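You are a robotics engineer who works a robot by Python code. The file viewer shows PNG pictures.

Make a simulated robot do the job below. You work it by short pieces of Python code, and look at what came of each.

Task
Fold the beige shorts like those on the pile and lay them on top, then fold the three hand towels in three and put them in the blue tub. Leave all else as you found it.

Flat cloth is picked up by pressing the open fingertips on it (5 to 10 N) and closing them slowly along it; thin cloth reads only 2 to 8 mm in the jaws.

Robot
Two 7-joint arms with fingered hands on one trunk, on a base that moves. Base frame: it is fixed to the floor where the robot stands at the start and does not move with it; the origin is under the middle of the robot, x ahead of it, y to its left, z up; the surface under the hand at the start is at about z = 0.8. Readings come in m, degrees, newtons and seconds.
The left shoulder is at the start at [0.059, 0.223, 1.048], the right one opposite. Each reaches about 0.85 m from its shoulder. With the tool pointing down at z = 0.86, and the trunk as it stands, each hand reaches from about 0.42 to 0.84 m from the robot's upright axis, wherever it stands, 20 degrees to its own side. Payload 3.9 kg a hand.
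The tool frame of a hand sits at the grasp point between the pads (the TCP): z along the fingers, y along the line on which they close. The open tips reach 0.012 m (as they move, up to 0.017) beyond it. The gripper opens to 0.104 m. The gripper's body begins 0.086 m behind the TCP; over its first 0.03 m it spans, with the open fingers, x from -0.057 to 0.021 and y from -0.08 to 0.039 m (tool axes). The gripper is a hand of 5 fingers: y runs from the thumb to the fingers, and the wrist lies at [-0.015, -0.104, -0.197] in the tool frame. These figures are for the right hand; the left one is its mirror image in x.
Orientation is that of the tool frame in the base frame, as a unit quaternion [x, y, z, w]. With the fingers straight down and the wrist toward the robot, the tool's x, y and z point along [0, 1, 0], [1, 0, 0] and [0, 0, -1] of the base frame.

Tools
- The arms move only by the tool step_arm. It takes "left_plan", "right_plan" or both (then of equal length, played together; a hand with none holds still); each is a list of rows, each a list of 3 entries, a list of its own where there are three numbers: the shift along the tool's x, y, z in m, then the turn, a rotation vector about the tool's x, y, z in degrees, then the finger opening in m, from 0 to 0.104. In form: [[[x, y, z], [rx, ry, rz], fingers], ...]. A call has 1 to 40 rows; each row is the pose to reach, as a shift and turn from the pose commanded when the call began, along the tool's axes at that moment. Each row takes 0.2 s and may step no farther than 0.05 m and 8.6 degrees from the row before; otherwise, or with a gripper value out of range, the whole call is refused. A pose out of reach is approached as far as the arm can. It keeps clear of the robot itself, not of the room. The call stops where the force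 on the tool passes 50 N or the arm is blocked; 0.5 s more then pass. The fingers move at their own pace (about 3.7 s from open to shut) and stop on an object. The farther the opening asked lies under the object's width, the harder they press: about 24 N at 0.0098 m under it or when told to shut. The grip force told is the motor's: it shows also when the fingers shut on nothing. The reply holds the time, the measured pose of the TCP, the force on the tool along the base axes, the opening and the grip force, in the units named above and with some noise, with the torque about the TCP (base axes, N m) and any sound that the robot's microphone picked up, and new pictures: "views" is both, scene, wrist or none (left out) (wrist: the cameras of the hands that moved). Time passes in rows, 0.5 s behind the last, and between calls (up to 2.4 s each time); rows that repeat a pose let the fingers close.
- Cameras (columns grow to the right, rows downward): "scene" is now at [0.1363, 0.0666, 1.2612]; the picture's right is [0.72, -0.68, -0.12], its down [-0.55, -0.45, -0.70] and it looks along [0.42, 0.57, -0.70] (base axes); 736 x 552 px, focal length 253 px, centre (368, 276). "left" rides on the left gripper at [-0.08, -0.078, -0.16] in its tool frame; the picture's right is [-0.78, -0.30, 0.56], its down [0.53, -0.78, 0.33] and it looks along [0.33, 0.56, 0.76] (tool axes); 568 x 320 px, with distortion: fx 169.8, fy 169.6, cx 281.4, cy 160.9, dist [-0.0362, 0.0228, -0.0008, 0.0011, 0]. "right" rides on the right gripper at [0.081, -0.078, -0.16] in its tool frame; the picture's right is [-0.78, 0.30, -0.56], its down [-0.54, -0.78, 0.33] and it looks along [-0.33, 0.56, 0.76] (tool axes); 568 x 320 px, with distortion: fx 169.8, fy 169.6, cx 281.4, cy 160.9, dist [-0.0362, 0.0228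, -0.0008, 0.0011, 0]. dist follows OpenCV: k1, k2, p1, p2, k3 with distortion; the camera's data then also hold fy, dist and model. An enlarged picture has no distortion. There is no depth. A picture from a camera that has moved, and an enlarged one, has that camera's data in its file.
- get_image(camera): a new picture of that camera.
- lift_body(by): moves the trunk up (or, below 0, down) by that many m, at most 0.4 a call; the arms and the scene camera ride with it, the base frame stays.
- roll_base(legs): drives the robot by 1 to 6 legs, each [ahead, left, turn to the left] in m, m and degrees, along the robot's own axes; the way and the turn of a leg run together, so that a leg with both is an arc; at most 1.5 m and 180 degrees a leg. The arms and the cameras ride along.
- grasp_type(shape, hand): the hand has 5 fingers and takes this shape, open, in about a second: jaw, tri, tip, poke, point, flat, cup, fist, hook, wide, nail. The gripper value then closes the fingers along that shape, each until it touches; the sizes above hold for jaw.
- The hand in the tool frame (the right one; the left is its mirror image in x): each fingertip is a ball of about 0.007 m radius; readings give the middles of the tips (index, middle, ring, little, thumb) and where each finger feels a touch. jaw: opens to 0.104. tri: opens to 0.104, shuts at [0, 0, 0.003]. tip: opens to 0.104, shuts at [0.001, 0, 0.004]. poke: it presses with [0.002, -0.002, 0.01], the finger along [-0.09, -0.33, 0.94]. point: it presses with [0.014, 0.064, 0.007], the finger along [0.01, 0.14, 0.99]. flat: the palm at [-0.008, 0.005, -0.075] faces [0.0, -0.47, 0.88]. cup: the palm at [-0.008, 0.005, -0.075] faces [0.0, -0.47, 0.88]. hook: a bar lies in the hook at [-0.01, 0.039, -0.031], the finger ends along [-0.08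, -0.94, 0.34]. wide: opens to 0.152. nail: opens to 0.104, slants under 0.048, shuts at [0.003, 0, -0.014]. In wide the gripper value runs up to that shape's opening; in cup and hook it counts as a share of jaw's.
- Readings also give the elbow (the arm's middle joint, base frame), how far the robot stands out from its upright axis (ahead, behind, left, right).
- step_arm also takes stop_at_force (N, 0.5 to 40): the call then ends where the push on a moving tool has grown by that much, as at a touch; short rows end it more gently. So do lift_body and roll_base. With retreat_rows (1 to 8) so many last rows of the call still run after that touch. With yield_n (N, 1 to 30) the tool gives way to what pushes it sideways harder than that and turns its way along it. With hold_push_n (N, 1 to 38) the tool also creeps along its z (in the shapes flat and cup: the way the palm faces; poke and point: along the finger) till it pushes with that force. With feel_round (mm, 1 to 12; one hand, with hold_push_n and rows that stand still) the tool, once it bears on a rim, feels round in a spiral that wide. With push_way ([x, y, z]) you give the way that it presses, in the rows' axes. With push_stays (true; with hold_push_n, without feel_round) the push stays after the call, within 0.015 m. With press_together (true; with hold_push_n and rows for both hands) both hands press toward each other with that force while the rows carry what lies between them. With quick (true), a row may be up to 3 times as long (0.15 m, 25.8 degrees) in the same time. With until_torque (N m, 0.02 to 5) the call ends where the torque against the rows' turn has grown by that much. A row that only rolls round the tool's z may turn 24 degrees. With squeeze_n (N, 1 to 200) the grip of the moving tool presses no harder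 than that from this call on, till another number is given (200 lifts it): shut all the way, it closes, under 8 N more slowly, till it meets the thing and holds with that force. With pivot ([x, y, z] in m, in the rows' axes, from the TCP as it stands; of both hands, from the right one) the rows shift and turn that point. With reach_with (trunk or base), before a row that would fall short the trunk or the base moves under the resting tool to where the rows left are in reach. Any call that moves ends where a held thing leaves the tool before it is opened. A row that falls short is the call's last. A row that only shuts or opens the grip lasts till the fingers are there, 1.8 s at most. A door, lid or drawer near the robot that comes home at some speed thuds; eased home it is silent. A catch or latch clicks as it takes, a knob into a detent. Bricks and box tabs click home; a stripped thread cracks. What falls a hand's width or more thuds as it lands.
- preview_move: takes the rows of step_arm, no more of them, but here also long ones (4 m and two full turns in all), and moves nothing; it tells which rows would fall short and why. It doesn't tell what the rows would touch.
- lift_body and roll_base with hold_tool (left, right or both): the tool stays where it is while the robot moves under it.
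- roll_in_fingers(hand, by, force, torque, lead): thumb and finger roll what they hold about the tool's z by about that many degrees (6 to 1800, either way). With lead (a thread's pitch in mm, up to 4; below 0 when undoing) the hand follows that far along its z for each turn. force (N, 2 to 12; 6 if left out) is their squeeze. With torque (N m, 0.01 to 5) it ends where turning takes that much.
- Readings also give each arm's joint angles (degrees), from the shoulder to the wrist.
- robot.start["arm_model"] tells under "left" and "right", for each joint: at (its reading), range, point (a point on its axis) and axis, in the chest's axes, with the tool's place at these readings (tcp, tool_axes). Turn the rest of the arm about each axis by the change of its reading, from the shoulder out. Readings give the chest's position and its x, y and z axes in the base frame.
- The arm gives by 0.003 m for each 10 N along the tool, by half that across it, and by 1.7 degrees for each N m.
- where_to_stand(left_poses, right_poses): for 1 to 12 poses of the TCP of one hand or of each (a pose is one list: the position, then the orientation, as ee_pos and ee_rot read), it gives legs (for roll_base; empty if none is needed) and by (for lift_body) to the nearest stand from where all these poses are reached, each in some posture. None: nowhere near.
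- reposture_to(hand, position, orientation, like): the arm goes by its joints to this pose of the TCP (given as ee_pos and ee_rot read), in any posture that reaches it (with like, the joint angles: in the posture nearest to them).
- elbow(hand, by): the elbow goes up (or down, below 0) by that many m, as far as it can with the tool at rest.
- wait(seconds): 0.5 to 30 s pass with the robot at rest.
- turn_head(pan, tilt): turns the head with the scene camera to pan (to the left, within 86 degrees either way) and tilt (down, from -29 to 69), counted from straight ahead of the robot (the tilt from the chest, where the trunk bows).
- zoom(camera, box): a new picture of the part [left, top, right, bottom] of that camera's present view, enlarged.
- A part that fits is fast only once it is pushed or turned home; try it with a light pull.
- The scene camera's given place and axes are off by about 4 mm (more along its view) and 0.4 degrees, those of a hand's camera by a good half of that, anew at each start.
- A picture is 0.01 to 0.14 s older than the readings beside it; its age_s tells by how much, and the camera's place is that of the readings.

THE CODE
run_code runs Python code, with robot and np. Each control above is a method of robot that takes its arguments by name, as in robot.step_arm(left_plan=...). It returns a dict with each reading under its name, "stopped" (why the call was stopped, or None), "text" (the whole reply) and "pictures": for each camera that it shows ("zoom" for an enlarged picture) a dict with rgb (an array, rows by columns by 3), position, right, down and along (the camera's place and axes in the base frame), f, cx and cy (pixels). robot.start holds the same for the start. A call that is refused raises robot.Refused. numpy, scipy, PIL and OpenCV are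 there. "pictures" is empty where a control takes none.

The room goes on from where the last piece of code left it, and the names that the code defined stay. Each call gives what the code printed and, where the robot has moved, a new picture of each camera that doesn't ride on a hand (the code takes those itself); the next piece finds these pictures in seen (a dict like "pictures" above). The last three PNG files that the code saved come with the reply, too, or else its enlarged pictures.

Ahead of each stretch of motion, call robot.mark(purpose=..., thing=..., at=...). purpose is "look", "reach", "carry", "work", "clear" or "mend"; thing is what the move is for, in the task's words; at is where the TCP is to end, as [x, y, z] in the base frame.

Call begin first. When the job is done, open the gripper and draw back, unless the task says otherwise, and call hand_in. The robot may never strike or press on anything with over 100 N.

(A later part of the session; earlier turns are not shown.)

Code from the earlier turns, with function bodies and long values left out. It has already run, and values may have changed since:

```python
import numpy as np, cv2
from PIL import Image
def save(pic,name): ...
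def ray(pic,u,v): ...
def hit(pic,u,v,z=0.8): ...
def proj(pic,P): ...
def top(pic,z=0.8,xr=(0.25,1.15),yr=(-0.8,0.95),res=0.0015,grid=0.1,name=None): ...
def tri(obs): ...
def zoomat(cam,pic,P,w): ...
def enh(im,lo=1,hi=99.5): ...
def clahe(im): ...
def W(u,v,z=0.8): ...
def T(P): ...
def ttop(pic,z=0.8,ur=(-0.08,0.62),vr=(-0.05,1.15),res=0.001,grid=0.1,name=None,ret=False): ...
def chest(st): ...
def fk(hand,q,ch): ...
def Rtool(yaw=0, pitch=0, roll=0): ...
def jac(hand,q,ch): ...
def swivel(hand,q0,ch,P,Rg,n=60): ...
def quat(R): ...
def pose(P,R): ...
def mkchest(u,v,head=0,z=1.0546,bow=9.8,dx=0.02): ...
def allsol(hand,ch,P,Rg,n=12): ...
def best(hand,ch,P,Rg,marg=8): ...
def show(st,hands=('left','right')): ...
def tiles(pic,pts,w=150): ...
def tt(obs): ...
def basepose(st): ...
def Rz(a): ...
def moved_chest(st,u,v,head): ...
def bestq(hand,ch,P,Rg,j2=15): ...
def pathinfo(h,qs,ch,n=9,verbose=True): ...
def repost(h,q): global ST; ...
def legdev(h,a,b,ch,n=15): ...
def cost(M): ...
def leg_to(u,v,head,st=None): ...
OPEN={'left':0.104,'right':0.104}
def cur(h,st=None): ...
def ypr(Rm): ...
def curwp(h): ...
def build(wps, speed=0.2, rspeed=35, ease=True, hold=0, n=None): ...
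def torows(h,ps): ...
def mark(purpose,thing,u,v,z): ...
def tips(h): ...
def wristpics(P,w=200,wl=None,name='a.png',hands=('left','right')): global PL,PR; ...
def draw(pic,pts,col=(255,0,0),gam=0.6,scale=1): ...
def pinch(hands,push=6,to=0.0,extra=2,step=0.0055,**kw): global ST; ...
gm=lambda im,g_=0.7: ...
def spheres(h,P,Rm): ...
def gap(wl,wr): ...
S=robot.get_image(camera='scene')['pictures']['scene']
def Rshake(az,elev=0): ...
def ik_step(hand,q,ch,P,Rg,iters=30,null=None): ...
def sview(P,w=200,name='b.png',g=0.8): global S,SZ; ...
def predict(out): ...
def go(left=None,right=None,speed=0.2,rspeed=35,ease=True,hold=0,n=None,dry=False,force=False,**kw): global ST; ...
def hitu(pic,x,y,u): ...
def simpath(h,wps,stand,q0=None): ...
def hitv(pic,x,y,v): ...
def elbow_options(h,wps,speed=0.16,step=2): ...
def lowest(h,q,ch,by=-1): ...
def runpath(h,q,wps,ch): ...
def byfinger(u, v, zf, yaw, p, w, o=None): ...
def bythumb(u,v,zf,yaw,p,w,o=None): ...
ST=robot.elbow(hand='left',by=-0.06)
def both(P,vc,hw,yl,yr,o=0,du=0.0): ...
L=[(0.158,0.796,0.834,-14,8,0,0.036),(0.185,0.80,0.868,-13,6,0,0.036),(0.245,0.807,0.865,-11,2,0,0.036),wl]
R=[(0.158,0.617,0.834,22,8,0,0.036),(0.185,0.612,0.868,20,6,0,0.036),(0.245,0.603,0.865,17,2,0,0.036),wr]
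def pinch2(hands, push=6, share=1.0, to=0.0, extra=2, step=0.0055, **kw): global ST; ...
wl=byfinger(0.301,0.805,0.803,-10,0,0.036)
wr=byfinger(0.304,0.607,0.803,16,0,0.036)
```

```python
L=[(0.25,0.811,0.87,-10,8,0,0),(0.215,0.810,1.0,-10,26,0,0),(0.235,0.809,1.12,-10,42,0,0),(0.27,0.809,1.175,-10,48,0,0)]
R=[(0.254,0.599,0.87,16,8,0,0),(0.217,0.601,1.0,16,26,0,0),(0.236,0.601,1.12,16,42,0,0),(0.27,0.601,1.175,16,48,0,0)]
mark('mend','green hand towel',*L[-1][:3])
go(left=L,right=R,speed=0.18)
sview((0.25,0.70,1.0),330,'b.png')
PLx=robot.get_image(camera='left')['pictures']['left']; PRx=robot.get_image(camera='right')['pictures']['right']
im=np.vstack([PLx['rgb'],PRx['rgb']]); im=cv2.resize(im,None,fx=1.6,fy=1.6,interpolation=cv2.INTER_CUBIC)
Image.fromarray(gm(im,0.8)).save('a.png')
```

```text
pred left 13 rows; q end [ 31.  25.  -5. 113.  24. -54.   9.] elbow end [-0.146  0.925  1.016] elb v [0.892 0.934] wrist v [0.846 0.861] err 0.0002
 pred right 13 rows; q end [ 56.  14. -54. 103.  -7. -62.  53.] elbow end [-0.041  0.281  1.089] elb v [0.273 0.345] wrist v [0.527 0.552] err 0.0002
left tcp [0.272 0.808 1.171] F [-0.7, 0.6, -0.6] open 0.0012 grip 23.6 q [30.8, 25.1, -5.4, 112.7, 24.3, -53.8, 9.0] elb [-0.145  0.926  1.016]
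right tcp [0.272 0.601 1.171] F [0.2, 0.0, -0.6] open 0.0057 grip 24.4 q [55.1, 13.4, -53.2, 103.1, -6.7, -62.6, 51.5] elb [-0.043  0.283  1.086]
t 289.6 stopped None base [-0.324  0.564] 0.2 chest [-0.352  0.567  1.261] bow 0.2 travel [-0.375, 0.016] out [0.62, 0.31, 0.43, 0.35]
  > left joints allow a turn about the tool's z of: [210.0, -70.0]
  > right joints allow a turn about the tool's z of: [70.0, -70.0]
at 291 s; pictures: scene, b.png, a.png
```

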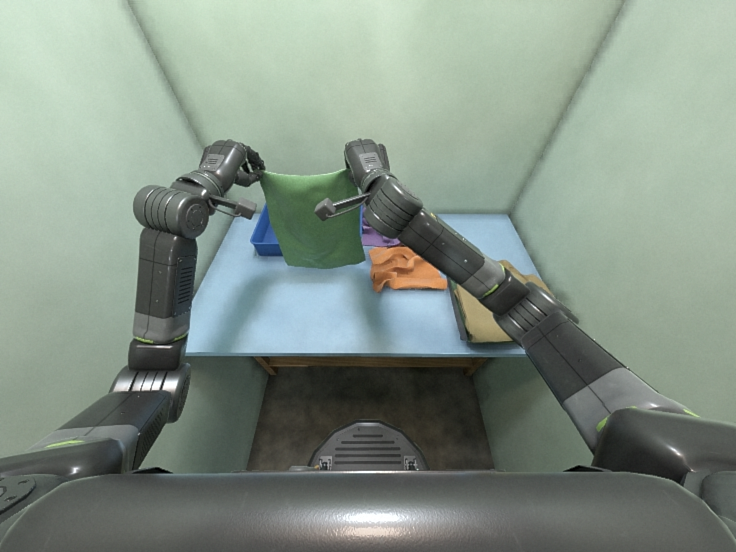

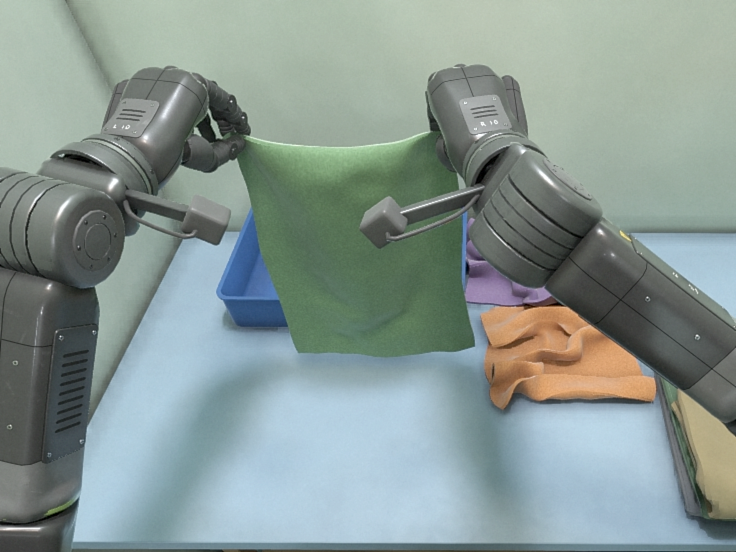

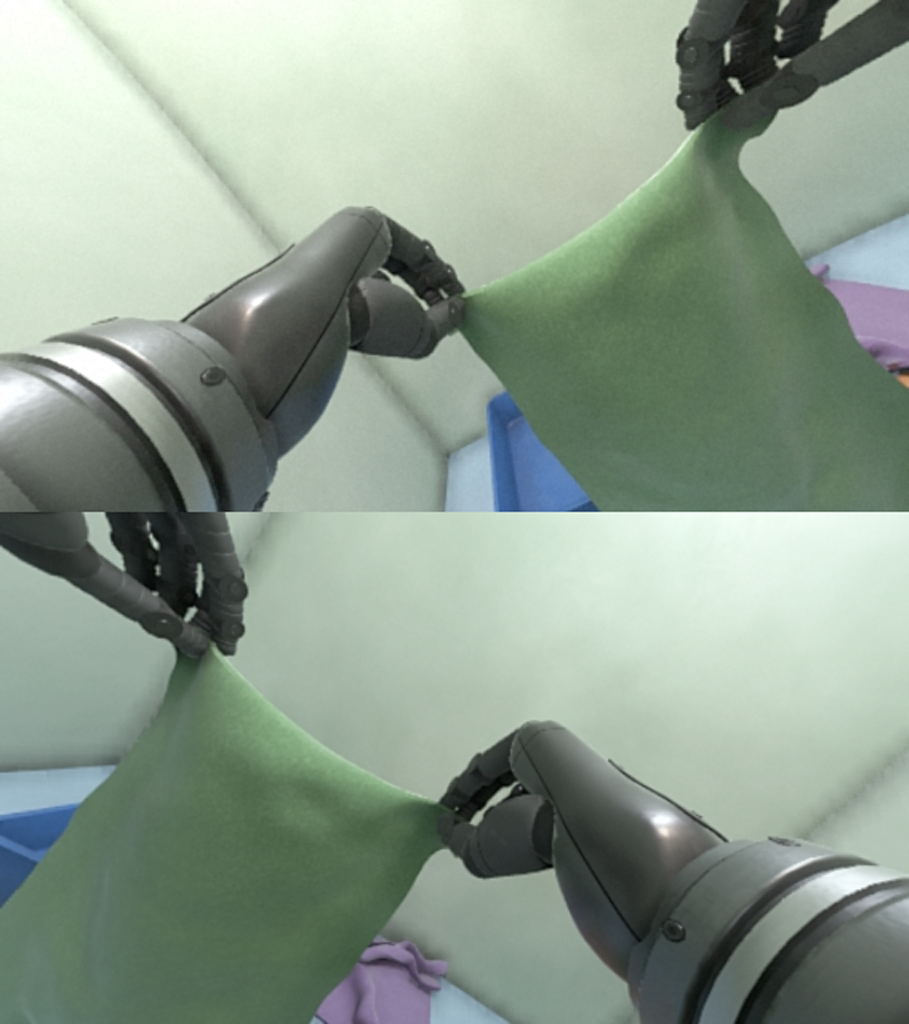

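```python
def gripzoom(name='a.png',w=100):
    ims=[]
    pl=robot.get_image(camera='left')['pictures']['left']; pr=robot.get_image(camera='right')['pictures']['right']
    row1=[zoomat('left',pl,cur('left')[0],w)['rgb'],zoomat('right',pr,cur('right')[0],w)['rgb']]
    try:
        row2=[zoomat('right',pr,cur('left')[0],w*1.3)['rgb'],zoomat('left',pl,cur('right')[0],w*1.3)['rgb']]
        im=np.vstack([np.hstack(row1),np.hstack(row2)])
    except Exception as e: im=np.hstack(row1)
    Image.fromarray(gm(im,0.7)).save(name)
gripzoom()
for x,y in [(298,352),(385,356),(475,346)]:
    print([np.round(T(hit(SZ,x,y,z)),3) for z in (0.80,0.82,0.84)])
print(tips('left'),tips('right'))
```

```text
[array([0.298, 0.844, 0.8  ]), array([0.282, 0.836, 0.82 ]), array([0.265, 0.827, 0.84 ])]
[array([0.29, 0.71, 0.8 ]), array([0.274, 0.706, 0.82 ]), array([0.258, 0.702, 0.84 ])]
[array([0.31 , 0.573, 0.8  ]), array([0.293, 0.573, 0.82 ]), array([0.276, 0.573, 0.84 ])]
[[0.282 0.797 1.175]
 [0.284 0.817 1.174]
 [0.28  0.834 1.172]
 [0.274 0.85  1.182]
 [0.271 0.805 1.168]] [[0.285 0.608 1.178]
 [0.285 0.592 1.176]
 [0.284 0.574 1.174]
 [0.278 0.559 1.184]
 [0.271 0.601 1.169]]
at 294 s; pictures: a.png
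```

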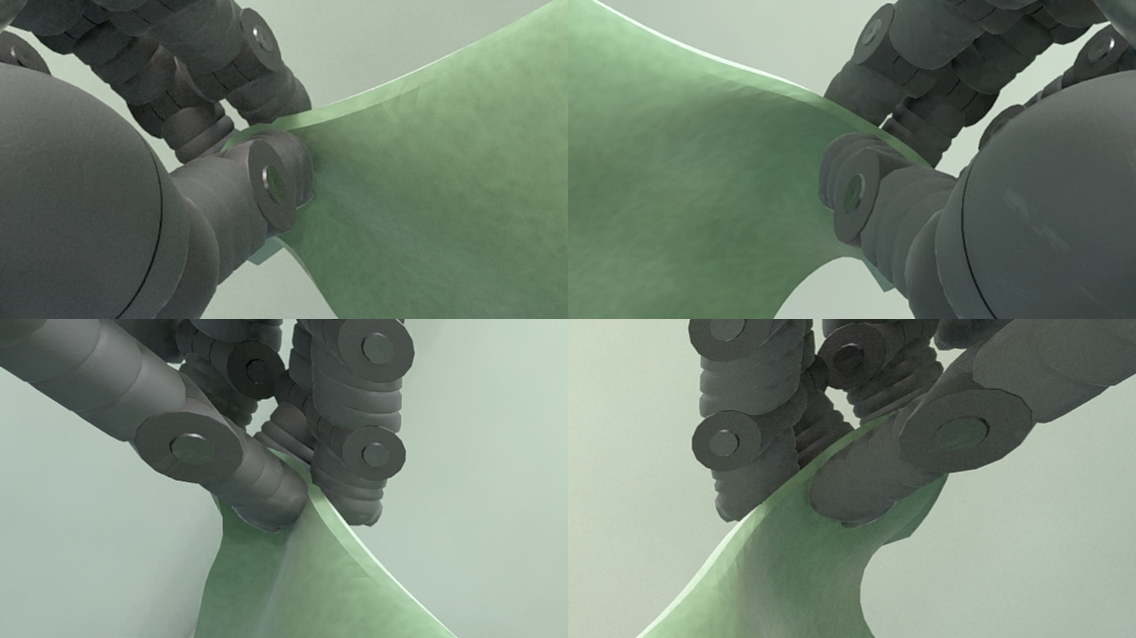

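```python
P=[(0.268,1.138,46),(0.225,1.092,43),(0.14,1.008,35),(0.072,0.942,27)]
d=both(P,0.705,0.1075,-10,16)
mark('work','green hand towel',*d['left'][-1][:3])
go(**d,speed=0.14)
sview((0.18,0.70,0.84),260,'b.png')
ttop([SZ],0.804,(-0.02,0.4),(0.5,0.9),0.0006,0.05,'c.png');
```

```text
pred left 13 rows; q end [-18.  27.   2. 133.  19. -48.   9.] elbow end [-0.383  0.936  0.977] elb v [0.927 0.938] wrist v [0.859 0.865] err 0.0003
 pred right 13 rows; q end [ 26.  19. -68. 121. -22. -76.  58.] elbow end [-0.17   0.252  0.979] elb v [0.252 0.28 ] wrist v [0.524 0.533] err 0.0003
left tcp [0.07  0.813 0.942] F [-0.1, -1.9, -0.1] open 0.0015 grip 23.6 q [-17.6, 26.0, 2.1, 132.9, 18.4, -48.4, 8.9] elb [-0.385  0.933  0.975]
right tcp [0.07  0.598 0.942] F [-0.1, 2.1, -0.3] open 0.0054 grip 23.7 q [26.0, 19.8, -67.9, 121.7, -21.6, -75.6, 59.1] elb [-0.17   0.249  0.982]
t 296.8 stopped None base [-0.324  0.564] 0.2 chest [-0.355  0.567  1.261] bow 0.1 travel [-0.375, 0.016] out [0.43, 0.32, 0.44, 0.38]
  > left joints allow a turn about the tool's z of: [280.0, -40.0]
  > right joints allow a turn about the tool's z of: [60.0, -290.0]
at 297 s; pictures: scene, b.png, c.png
```

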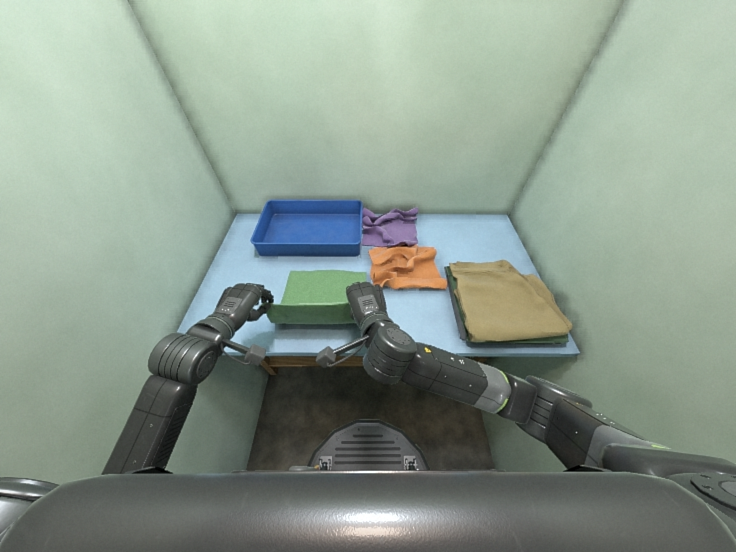

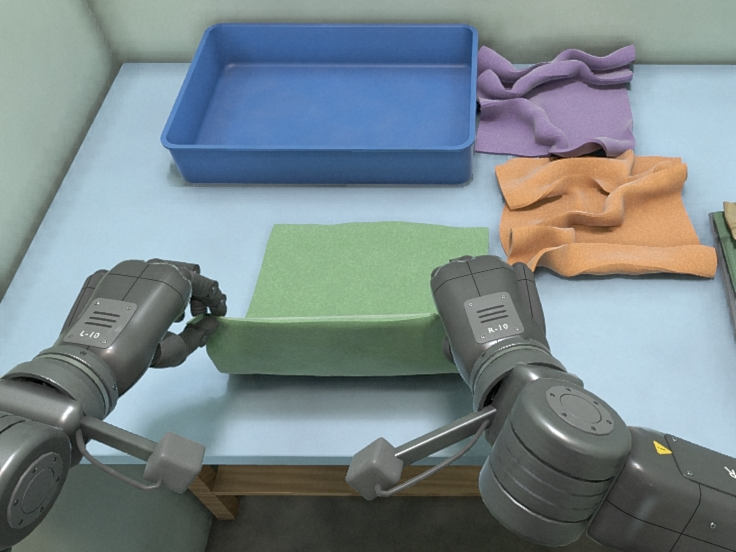

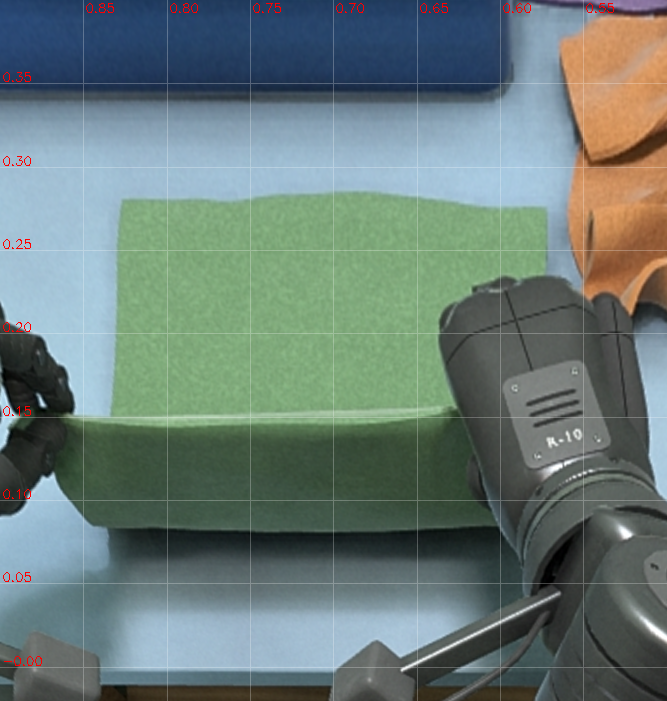

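```python
P=[(0.066,0.91,23),(0.076,0.868,15),(0.098,0.829,7)]
d=both(P,0.705,0.1068,-10,16)
print(gap(d['left'][-1],d['right'][-1]))
mark('work','green hand towel',*d['left'][-1][:3])
go(**d,speed=0.12)
sview((0.14,0.70,0.82),240,'b.png')
ttop([SZ],0.81,(-0.02,0.4),(0.5,0.9),0.0006,0.05,'c.png');
gripzoom(w=150)
```

```text
0.031
 pred left 7 rows; q end [ -4.  25.  -8. 112.  20. -59.   7.] elbow end [-0.315  0.924  0.963] elb v [0.924 0.933] wrist v [0.849 0.858] err 0.0002
 pred right 7 rows; q end [ 30.  15. -66. 100.  -2. -71.  55.] elbow end [-0.149  0.275  0.986] elb v [0.251 0.275] wrist v [0.533 0.548] err 0.0002
left tcp [0.099 0.812 0.829] F [0.2, -1.2, 0.5] open 0.0015 grip 24.3 q [-3.5, 24.8, -8.1, 111.9, 19.4, -59.4, 7.3] elb [-0.313  0.924  0.963]
right tcp [0.099 0.599 0.829] F [-0.1, 1.7, 0.0] open 0.0054 grip 23.9 q [29.1, 14.9, -65.0, 99.8, -2.1, -70.5, 54.3] elb [-0.152  0.276  0.985]
t 299.0 stopped None base [-0.324  0.564] 0.2 chest [-0.354  0.567  1.261] bow 0.1 travel [-0.375, 0.016] out [0.47, 0.31, 0.43, 0.36]
  > left joints allow a turn about the tool's z of: [210.0, -60.0]
  > right joints allow a turn about the tool's z of: [60.0, -220.0]
at 299 s; pictures: scene, b.png, c.png, a.png
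```

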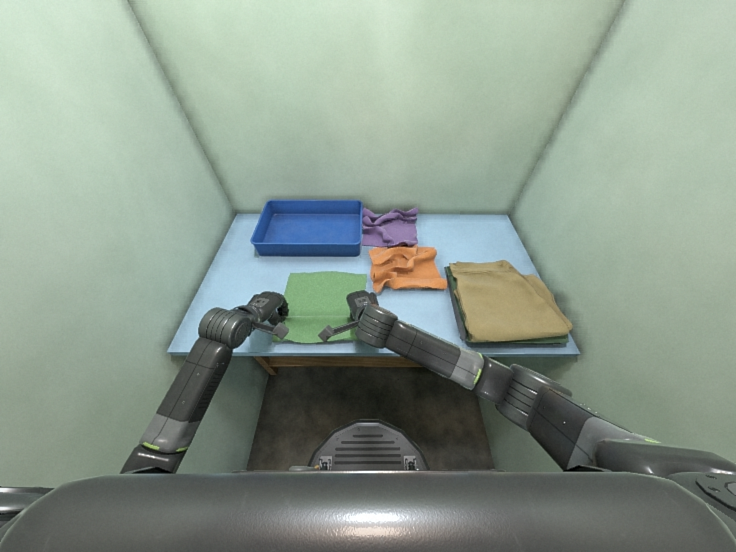

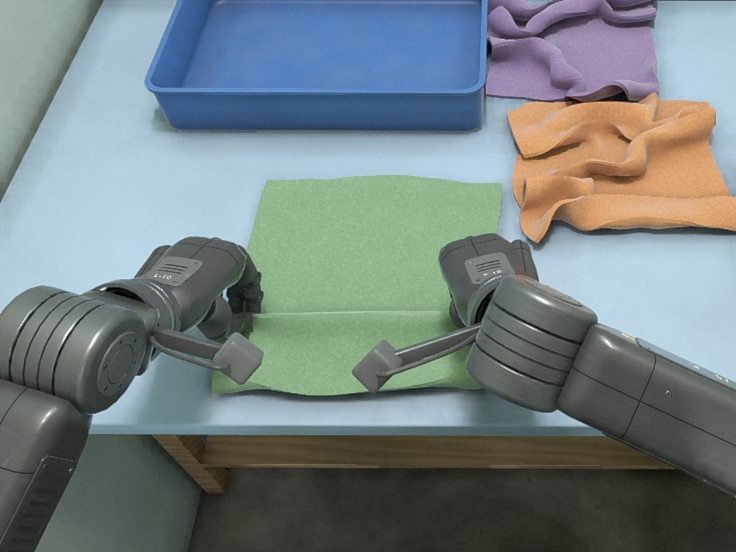

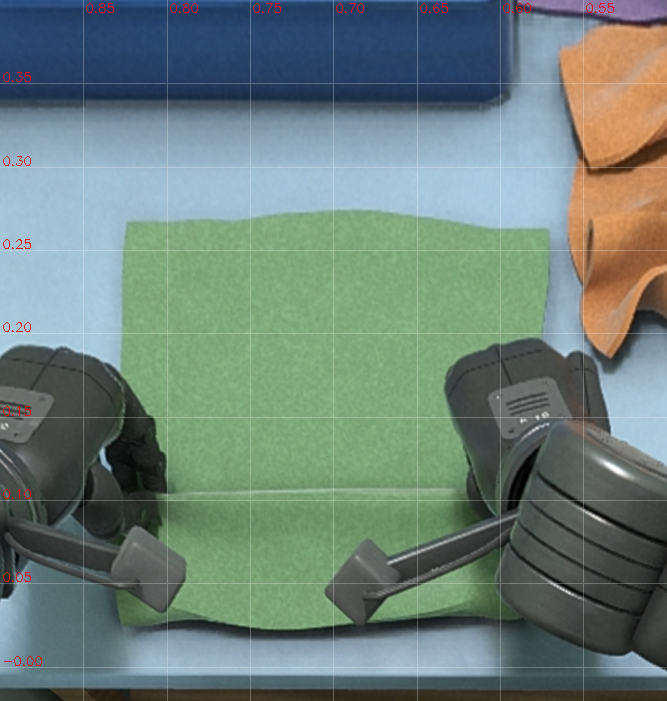

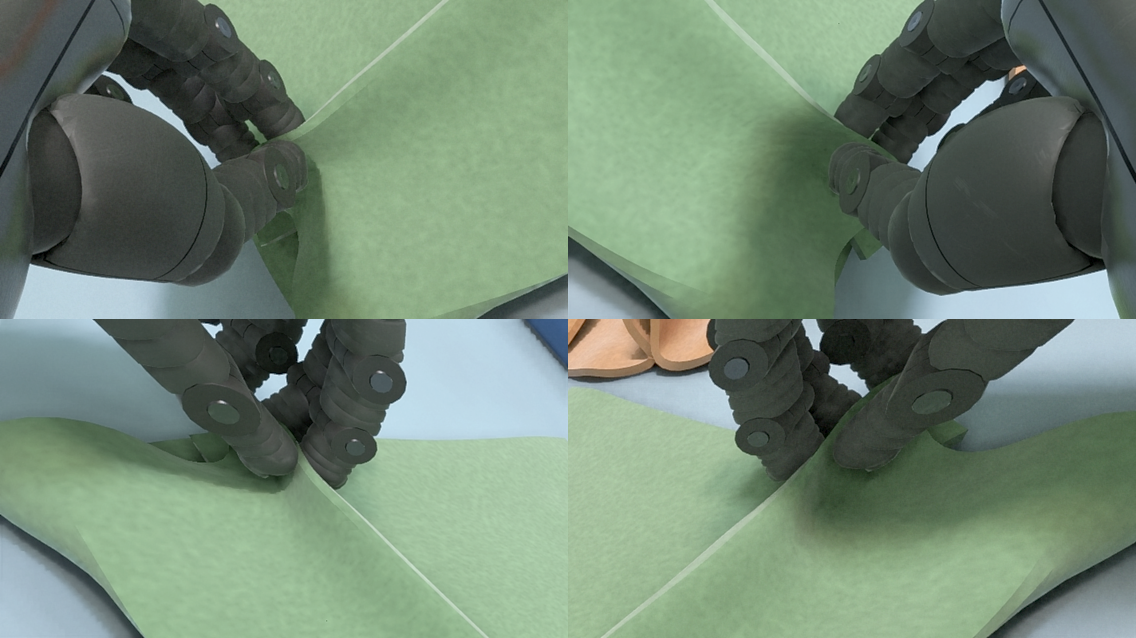

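```python
L=[(0.108,0.811,0.838,-10,7,0,0.022),(0.114,0.811,0.842,-10,6,0,0.054),(0.114,0.811,0.89,-10,6,0,0.054)]
R=[(0.108,0.601,0.838,16,7,0,0.022),(0.114,0.602,0.842,16,6,0,0.054),(0.114,0.602,0.89,16,6,0,0.054)]
mark('clear','green hand towel',*L[-1][:3])
go(left=L,right=R,speed=0.12)
sview((0.14,0.70,0.82),240,'b.png')
ttop([SZ],0.81,(-0.02,0.4),(0.5,0.9),0.0006,0.05,'c.png');
wz=wristpics({'left':W(0.12,0.78,0.81),'right':W(0.12,0.63,0.81)},260)
```

```text
pred left 14 rows; q end [  4.  26.  -7. 117.  23. -71.   9.] elbow end [-0.277  0.932  0.97 ] elb v [0.924 0.932] wrist v [0.847 0.848] err 0.0002
 pred right 14 rows; q end [ 35.  13. -62. 104.   5. -79.  50.] elbow end [-0.122  0.285  1.002] elb v [0.277 0.285] wrist v [0.549 0.553] err 0.0002
left tcp [0.115 0.811 0.89 ] F [-0.7, 0.4, 0.1] open 0.0519 grip 0.0 q [3.8, 26.5, -7.5, 116.7, 22.8, -71.6, 9.3] elb [-0.275  0.932  0.969]
right tcp [0.115 0.602 0.889] F [0.2, 0.1, -0.1] open 0.0519 grip 0.1 q [35.4, 13.3, -62.1, 103.6, 5.5, -79.5, 50.4] elb [-0.12   0.285  1.004]
t 302.9 stopped None base [-0.324  0.564] 0.2 chest [-0.353  0.567  1.261] bow 0.1 travel [-0.375, 0.016] out [0.51, 0.31, 0.44, 0.35]
  > left joints allow a turn about the tool's z of: [210.0, -80.0]
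  > right joints allow a turn about the tool's z of: [60.0, -220.0]
at 303 s; pictures: scene, b.png, c.png, a.png
```

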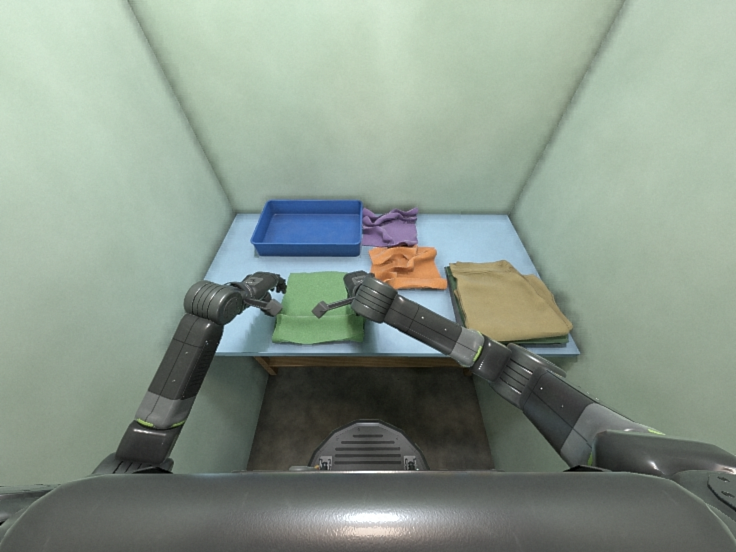

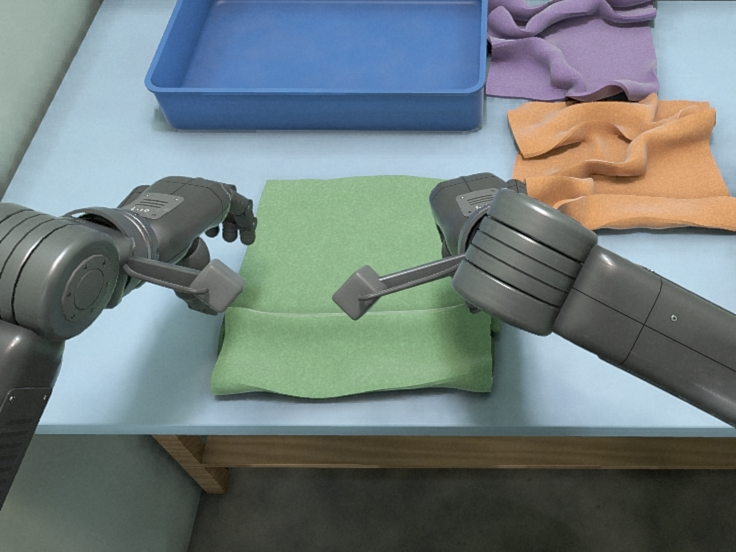

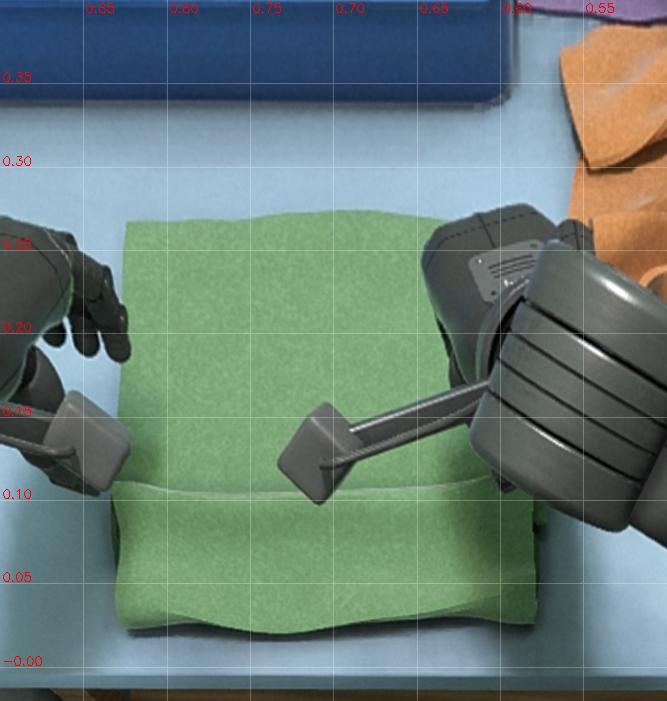

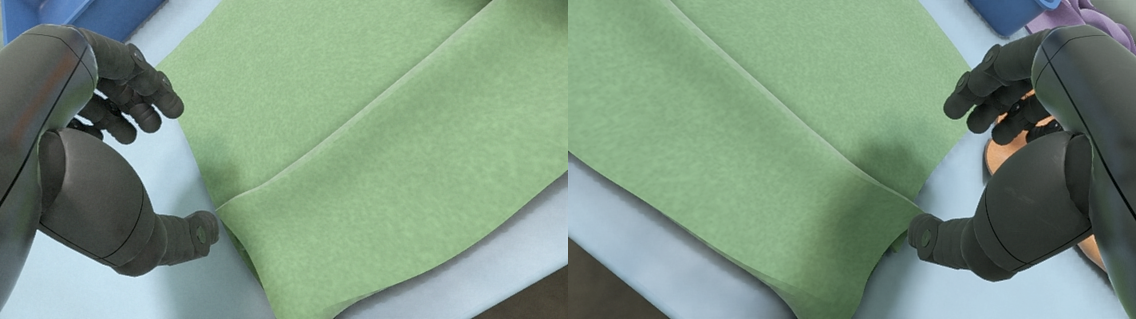

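```python
pl=robot.get_image(camera='left')['pictures']['left']; pr=robot.get_image(camera='right')['pictures']['right']
a=[zoomat('left',pl,W(0.09,0.82,0.81),100)['rgb'],zoomat('right',pr,W(0.09,0.585,0.81),100)['rgb']]
b=[zoomat('right',pr,W(0.08,0.81,0.81),100)['rgb'],zoomat('left',pl,W(0.08,0.60,0.81),100)['rgb']]
Image.fromarray(gm(np.vstack([np.hstack(a),np.hstack(b)]),0.7)).save('a.png')
z1=zoomat('scene',S,W(0.08,0.79,0.81),80)['rgb']; z2=zoomat('scene',S,W(0.08,0.61,0.81),80)['rgb']
Image.fromarray(gm(np.hstack([z1,z2]),0.7)).save('b.png')
```

```text
at 303 s; pictures: a.png, b.png
```

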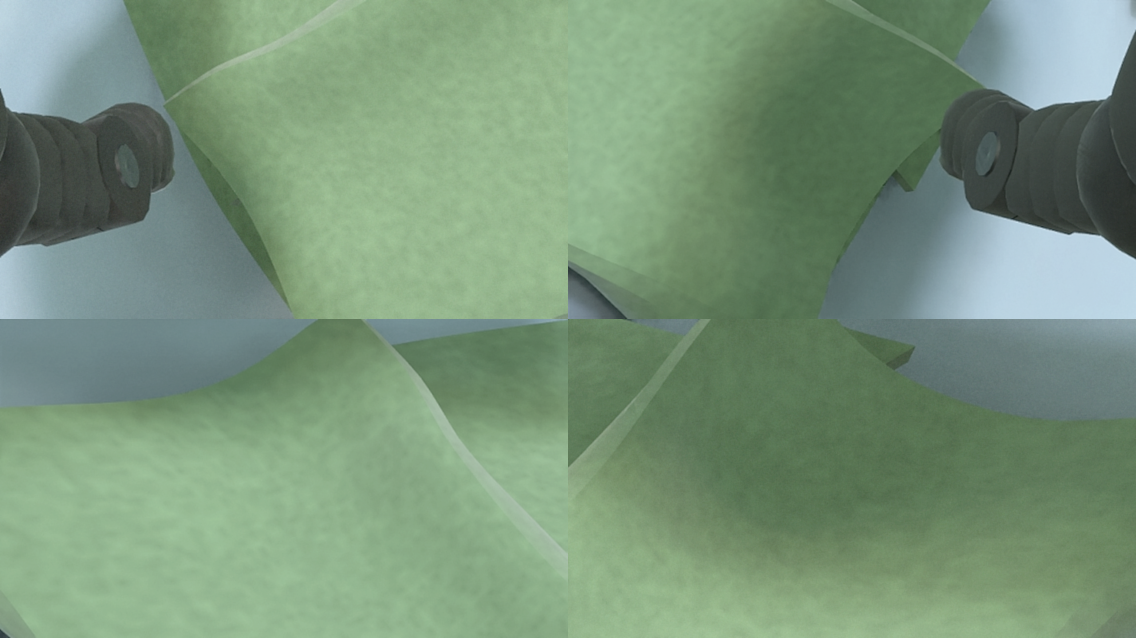

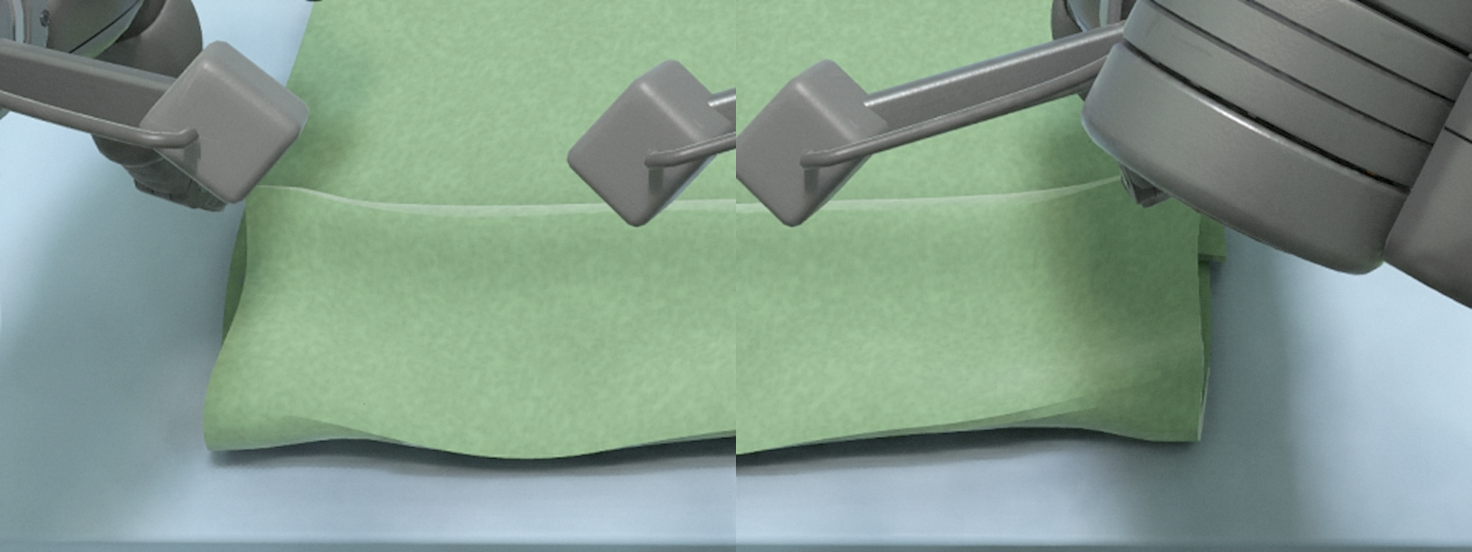

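```python
for nm,(x,y,z) in dict(farL=(266,180,0.804),farM=(385,176,0.804),foldL=(213,393,0.81),foldR=(490,390,0.81),sideL=(238,290,0.804)).items():
    print(nm,T(hit(SZ,x,y,z)))
for k in ('left','right'): print([j['range'] for j in robot.start['arm_model'][k]['joints']] if 'joints' in robot.start['arm_model'][k] else robot.start['arm_model'][k])
```

```text
farL [0.272 0.828 0.804]
farM [0.278 0.698 0.804]
foldL [0.025 0.826 0.81 ]
foldR [0.028 0.58  0.81 ]
sideL [0.134 0.829 0.804]
{'at': [63.76, 111.79, -34.48, 125.61, 98.45, -65.18, 24.15], 'range': [[-66.0, 170.0], [-23.0, 147.0], [-147.0, 147.0], [2.0, 144.0], [-164.0, 164.0], [-115.0, 115.0], [-172.0, 172.0]], 'point': [[0.0391, 0.1512, 0.0009], [0.0391, 0.2207, 0.001], [0.0063, 0.3119, 0.0173], [-0.0534, 0.5289, 0.0655], [0.0354, 0.5107, 0.1048], [0.215, 0.4346, 0.1698], [0.2552, 0.4348, 0.1322]], 'axis': [[0.0004, -1.0, -0.0022], [0.4416, -0.0018, 0.8972], [0.3334, -0.928, -0.166], [0.4367, 0.3081, -0.8452], [-0.8735, 0.3701, -0.3164], [-0.2772, -0.9122, -0.3018], [-0.73, -0.0043, 0.6835]], 'slides': [False, False, False, False, False, False, False], 'tcp': [0.3518, 0.4205, -0.0066], 'tool_axes': [[-0.0026, 1.0, 0.0035], [0.9852, 0.002, 0.1717], [0.1716, 0.0039, -0.9852]]}
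{'at': [125.72, 8.07, -88.27, 106.57, -100.37, 93.23, -81.97], 'range': [[-66.0, 170.0], [-23.0, 147.0], [-147.0, 147.0], [2.0, 144.0], [-164.0, 164.0], [-115.0, 115.0], [-172.0, 172.0]], 'point': [[0.0393, -0.1559, 0.0002], [0.0393, -0.2254, 0.0], [0.1182, -0.2393, 0.0569], [0.3044, -0.2519, 0.1917], [0.3071, -0.1533, 0.1975], [0.2788, 0.05, 0.185], [0.3189, 0.0501, 0.1473]], 'axis': [[0.0004, -1.0, -0.0022], [0.5844, 0.002, -0.8115], [0.8035, -0.1413, 0.5783], [-0.5876, -0.032, 0.8085], [-0.1373, 0.9887, -0.0607], [-0.6786, -0.1385, -0.7213], [0.7282, 0.002, -0.6854]], 'slides': [False, False, False, False, False, False, False], 'tcp': [0.4151, 0.0655, 0.0083], 'tool_axes': [[-0.0007, 1.0, 0.0021], [0.9856, 0.0003, 0.1691], [0.169, 0.0022, -0.9856]]}
at 303 s; pictures: none, as the robot has not moved
```

```python
def simseq(h,segs,q0=None,verbose=True):
    # segs: list of (stand(u,v,head,dz), waypoint); the stand may change between segments with the joints kept
    q=np.array(ST[h+'_joint angles'] if q0 is None else q0); res=[]
    for stand,w in segs:
        ch=moved_chest(ST,*stand[:3]); ch=(ch[0]+np.array([0,0,stand[3]]),ch[1])
        p,Rm,_,_=fk(h,q,ch); prev=np.array(list(T(p))+list(ypr(Rm))); w=np.array(w[:6],float); ev=[];em=0
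        for s in np.linspace(0,1,10)[1:]:
            x=prev+(w-prev)*s; q,e=ik_step(h,q,ch,W(*x[:3]),Rtool(*x[3:]),20); em=max(em,e); pts=fk(h,q,ch)[2]; ev.append(T(pts[3])[1])
        if verbose: print(' ',h[0],np.round(w,2),'q',np.round(q),'elb',T(pts[3]),'v',np.round([min(ev),max(ev)],2),'err',round(em,3))
    return q
s0=(-0.324,0.564,0.2,0)
for s1 in [(-0.20,0.68,3,0),(-0.19,0.66,5,0),(-0.20,0.66,5,-0.08)]:
    print(s1)
    for h,v0,v1,y in (('left',0.811,0.878,-10),('right',0.597,0.664,16)):
        simseq(h,[(s0,(0.148,v0,0.812,y,0,0)),(s0,(0.16,v0,1.12,y,35,0)),(s1,(0.52,v1,1.08,y,30,0)),(s1,(0.42,v1,0.94,y,18,0)),(s1,(0.52,v1,0.825,y,5,0))])
```

```text
(-0.2, 0.68, 3, 0)
  l [  0.15   0.81   0.81 -10.     0.     0.  ] q [ 10.  23. -12.  98.  22. -65.   5.] elb [-0.245  0.912  0.966] v [0.91 0.93] err 0.0
  l [  0.16   0.81   1.12 -10.    35.     0.  ] q [ 17.  28.   2. 132.  27. -72.  12.] elb [-0.213  0.944  0.992] v [0.92 0.94] err 0.0
  l [  0.52   0.88   1.08 -10.    30.     0.  ] q [ 52.  11. -18.  69.  22. -50.   1.] elb [0.062 0.971 1.078] v [0.97 1.06] err 0.0
  l [  0.42   0.88   0.94 -10.    18.     0.  ] q [ 33.  14. -19.  84.  19. -56.   5.] elb [-0.017  0.987  1.004] v [0.97 0.99] err 0.0
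  l [  0.52   0.88   0.82 -10.     5.     0.  ] q [ 63.  -0. -20.  10.  30. -29. -17.] elb [0.098 0.91  1.128] v [0.91 0.98] err 0.021
  r [ 0.15  0.6   0.81 16.    0.    0.  ] q [ 36.  10. -62.  85.  10. -67.  47.] elb [-0.116  0.301  1.003] v [0.28 0.3 ] err 0.0
  r [ 0.16  0.6   1.12 16.   35.    0.  ] q [ 48.  14. -56. 121.  -3. -84.  49.] elb [-0.068  0.279  1.053] v [0.27 0.29] err 0.0
  r [ 0.52  0.66  1.08 16.   30.    0.  ] q [ 62.  13. -50.  68.  18. -47.  35.] elb [0.114 0.413 1.123] v [0.39 0.41] err 0.0
  r [ 0.42  0.66  0.94 16.   18.    0.  ] q [ 47.  18. -53.  82.  13. -55.  41.] elb [0.064 0.387 1.054] v [0.39 0.41] err 0.0
  r [ 0.52  0.66  0.82 16.    5.    0.  ] q [ 62.  -6. -53.  15.  37. -28.  11.] elb [0.11 0.52 1.12] v [0.4  0.52] err 0.025
(-0.19, 0.66, 5, 0)
  l [  0.15   0.81   0.81 -10.     0.     0.  ] q [ 10.  23. -12.  98.  22. -65.   5.] elb [-0.245  0.912  0.966] v [0.91 0.93] err 0.0
  l [  0.16   0.81   1.12 -10.    35.     0.  ] q [ 17.  28.   2. 132.  27. -72.  12.] elb [-0.213  0.944  0.992] v [0.92 0.94] err 0.0
  l [  0.52   0.88   1.08 -10.    30.     0.  ] q [ 52.  11. -18.  69.  24. -50.  -1.] elb [0.061 0.962 1.078] v [0.96 1.04] err 0.0
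  l [  0.42   0.88   0.94 -10.    18.     0.  ] q [ 33.  15. -19.  84.  21. -56.   3.] elb [-0.019  0.978  1.005] v [0.96 0.98] err 0.0
  l [  0.52   0.88   0.82 -10.     5.     0.  ] q [ 63.  -0. -22.  10.  34. -29. -20.] elb [0.1   0.9   1.128] v [0.9  0.97] err 0.019
  r [ 0.15  0.6   0.81 16.    0.    0.  ] q [ 36.  10. -62.  85.  10. -67.  47.] elb [-0.116  0.301  1.003] v [0.28 0.3 ] err 0.0
  r [ 0.16  0.6   1.12 16.   35.    0.  ] q [ 48.  14. -56. 121.  -3. -84.  49.] elb [-0.068  0.279  1.053] v [0.27 0.29] err 0.0
  r [ 0.52  0.66  1.08 16.   30.    0.  ] q [ 61.  14. -49.  72.  14. -51.  38.] elb [0.129 0.399 1.115] v [0.38 0.4 ] err 0.0
  r [ 0.42  0.66  0.94 16.   18.    0.  ] q [ 46.  18. -53.  85.  10. -58.  44.] elb [0.079 0.375 1.048] v [0.37 0.39] err 0.0
  r [ 0.52  0.66  0.82 16.    5.    0.  ] q [ 63.  -7. -52.  11.  36. -28.  12.] elb [0.126 0.521 1.127] v [0.38 0.52] err 0.014
(-0.2, 0.66, 5, -0.08)
  l [  0.15   0.81   0.81 -10.     0.     0.  ] q [ 10.  23. -12.  98.  22. -65.   5.] elb [-0.245  0.912  0.966] v [0.91 0.93] err 0.0
  l [  0.16   0.81   1.12 -10.    35.     0.  ] q [ 17.  28.   2. 132.  27. -72.  12.] elb [-0.213  0.944  0.992] v [0.92 0.94] err 0.0
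  l [  0.52   0.88   1.08 -10.    30.     0.  ] q [ 62.  11. -18.  67.  26. -57.  -0.] elb [0.078 0.962 1.044] v [0.96 1.04] err 0.0
  l [  0.42   0.88   0.94 -10.    18.     0.  ] q [ 41.  16. -19.  87.  23. -66.   5.] elb [0.004 0.985 0.954] v [0.96 0.98] err 0.0
  l [  0.52   0.88   0.82 -10.     5.     0.  ] q [ 69.   0. -21.  12.  31. -39. -17.] elb [0.103 0.903 1.083] v [0.9  0.98] err 0.005
  r [ 0.15  0.6   0.81 16.    0.    0.  ] q [ 36.  10. -62.  85.  10. -67.  47.] elb [-0.116  0.301  1.003] v [0.28 0.3 ] err 0.0
  r [ 0.16  0.6   1.12 16.   35.    0.  ] q [ 48.  14. -56. 121.  -3. -84.  49.] elb [-0.068  0.279  1.053] v [0.27 0.29] err 0.0
  r [ 0.52  0.66  1.08 16.   30.    0.  ] q [ 69.  12. -46.  70.  20. -57.  32.] elb [0.137 0.411 1.076] v [0.39 0.41] err 0.0
  r [ 0.42  0.66  0.94 16.   18.    0.  ] q [ 52.  17. -50.  88.  16. -67.  40.] elb [0.093 0.379 0.998] v [0.38 0.41] err 0.0
  r [ 0.52  0.66  0.82 16.    5.    0.  ] q [ 69.  -6. -49.  17.  35. -39.  11.] elb [0.13  0.511 1.075] v [0.39 0.51] err 0.0
at 303 s; pictures: none, as the robot has not moved
```

```python
L=[(0.145,0.808,0.855,-10,1,0,0.038),(0.149,0.807,0.828,-10,0,0,0.035)]
R=[(0.143,0.601,0.855,16,1,0,0.038),(0.147,0.600,0.828,16,0,0,0.035)]
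print(gap(L[-1],R[-1]))
mark('reach','green hand towel',0.149,0.807,0.815)
go(left=L,right=R,speed=0.12)
go(left=[(0.149,0.807,0.807,-10,0,0,0.035)],right=[(0.147,0.600,0.807,16,0,0,0.035)],speed=0.03,ease=False,stop_at_force=4)
print(tips('left'),tips('right'))
gripzoom(w=150)
```

```text
0.015
 pred left 6 rows; q end [ 11.  23. -13. 100.  22. -68.   6.] elbow end [-0.24   0.913  0.968] elb v [0.913 0.931] wrist v [0.84  0.847] err 0.0002
 pred right 6 rows; q end [ 37.  10. -62.  87.  10. -70.  47.] elbow end [-0.112  0.302  1.006] elb v [0.288 0.302] wrist v [0.555 0.557] err 0.0002
left tcp [0.148 0.808 0.827] F [-0.6, 0.2, 0.4] open 0.0354 grip 0.0 q [10.4, 23.2, -12.7, 100.4, 21.4, -67.7, 6.4] elb [-0.24   0.914  0.967]
right tcp [0.147 0.6   0.827] F [0.3, 0.0, 0.0] open 0.0336 grip 0.0 q [36.9, 10.8, -62.2, 87.6, 10.8, -69.8, 47.3] elb [-0.112  0.299  1.006]
t 304.5 stopped None base [-0.324  0.564] 0.2 chest [-0.353  0.567  1.261] bow 0.1 travel [-0.375, 0.016] out [0.54, 0.31, 0.42, 0.34]
  > left joints allow a turn about the tool's z of: [180.0, -90.0]
  > right joints allow a turn about the tool's z of: [60.0, -120.0]
 pred left 4 rows; q end [ 10.  23. -13.  97.  21. -64.   5.] elbow end [-0.244  0.91   0.965] elb v [0.91  0.913] wrist v [0.84 0.84] err 0.0001
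 pred right 4 rows; q end [ 36.  10. -63.  84.   9. -67.  48.] elbow end [-0.115  0.303  1.002] elb v [0.3   0.303] wrist v [0.556 0.557] err 0.0001
left tcp [0.149 0.806 0.815] F [-1.3, 0.2, 2.8] open 0.0336 grip 0.0 q [10.1, 22.7, -13.2, 98.6, 20.9, -65.6, 6.1] elb [-0.242  0.911  0.965]
right tcp [0.147 0.601 0.815] F [0.4, 0.1, 1.2] open 0.0366 grip 0.1 q [36.1, 10.3, -62.3, 85.6, 9.9, -67.9, 47.2] elb [-0.115  0.301  1.003]
t 305.9 stopped stopped in row 4 (left hand): the force on the tool changed by as much as was asked; the commanded pose now lies on the row's line, as far along as the tool got base [-0.324  0.564] 0.2 chest [-0.353  0.567  1.261] bow 0.1 travel [-0.375, 0.016] out [0.54, 0.32, 0.42, 0.34]
  > left joints allow a turn about the tool's z of: [180.0, -90.0]
  > right joints allow a turn about the tool's z of: [60.0, -120.0]
  > stopped in row 4 (left hand): the force on the tool changed by as much as was asked; the commanded pose now lies on the row's line, as far along as the tool got
[[0.172 0.796 0.811]
 [0.177 0.813 0.81 ]
 [0.179 0.829 0.814]
 [0.183 0.844 0.826]
 [0.124 0.811 0.812]] [[0.168 0.613 0.811]
 [0.174 0.596 0.811]
 [0.179 0.58  0.814]
 [0.185 0.567 0.827]
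 [0.123 0.593 0.813]]
at 306 s; pictures: scene, a.png
```

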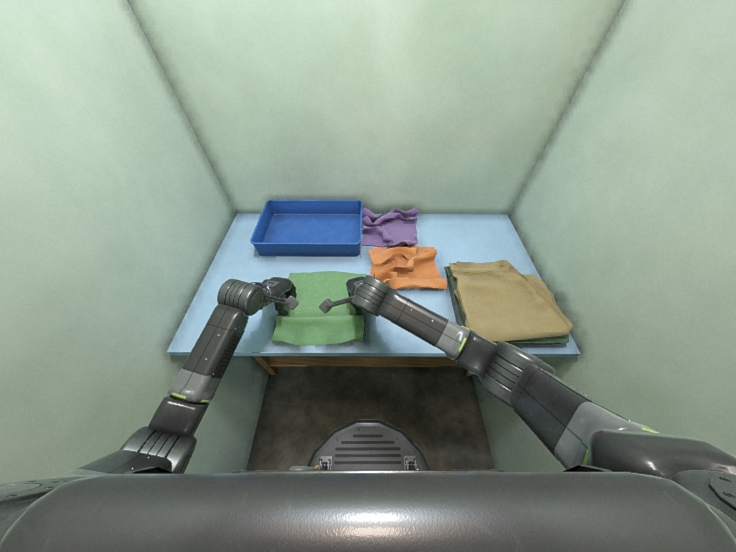

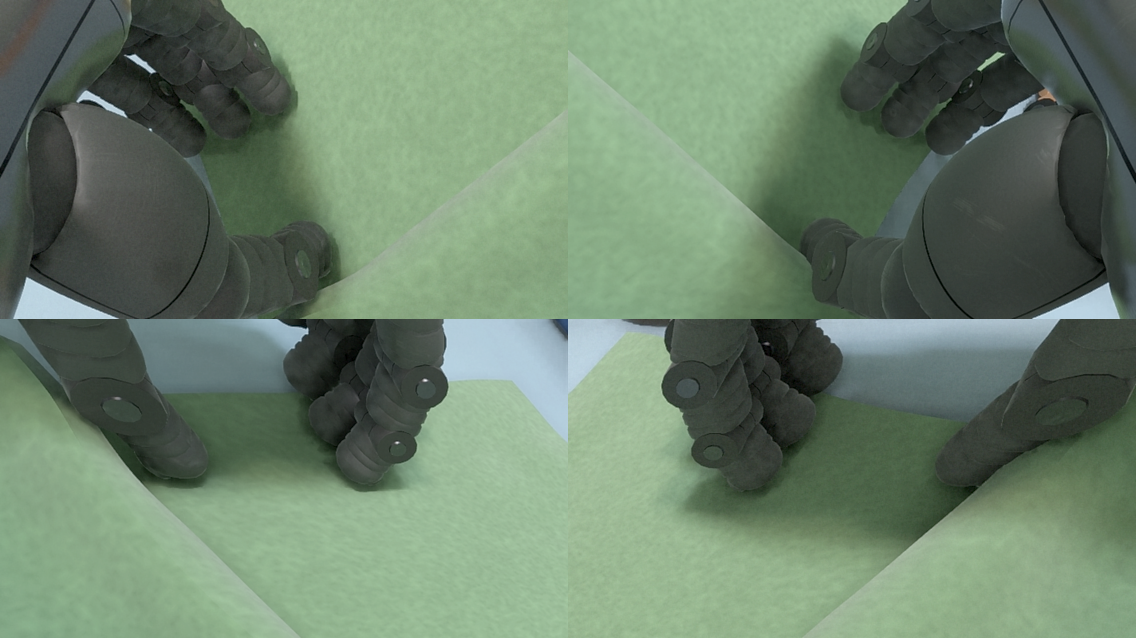

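```python
mark('work','green hand towel',0.149,0.807,0.815)
pinch2(('left','right'),push=7,share=0.0)
gripzoom(w=150)
sview((0.14,0.70,0.82),240,'b.png');
```

```text
left tcp [0.15  0.807 0.813] F [0.4, -0.2, 7.2] open 0.0093 grip 24.4 q [10.0, 22.7, -13.1, 98.0, 21.0, -64.7, 5.9] elb [-0.243  0.911  0.965]
right tcp [0.147 0.601 0.813] F [1.1, 0.6, 7.7] open 0.0075 grip 24.5 q [36.0, 10.0, -62.3, 85.0, 9.7, -67.6, 47.1] elb [-0.116  0.304  1.003]
t 310.1 stopped None base [-0.324  0.564] 0.2 chest [-0.355  0.567  1.261] bow 0.1 travel [-0.375, 0.016] out [0.53, 0.32, 0.42, 0.33]
  > left joints allow a turn about the tool's z of: [180.0, -80.0]
  > right joints allow a turn about the tool's z of: [60.0, -110.0]
at 310 s; pictures: scene, a.png, b.png
```

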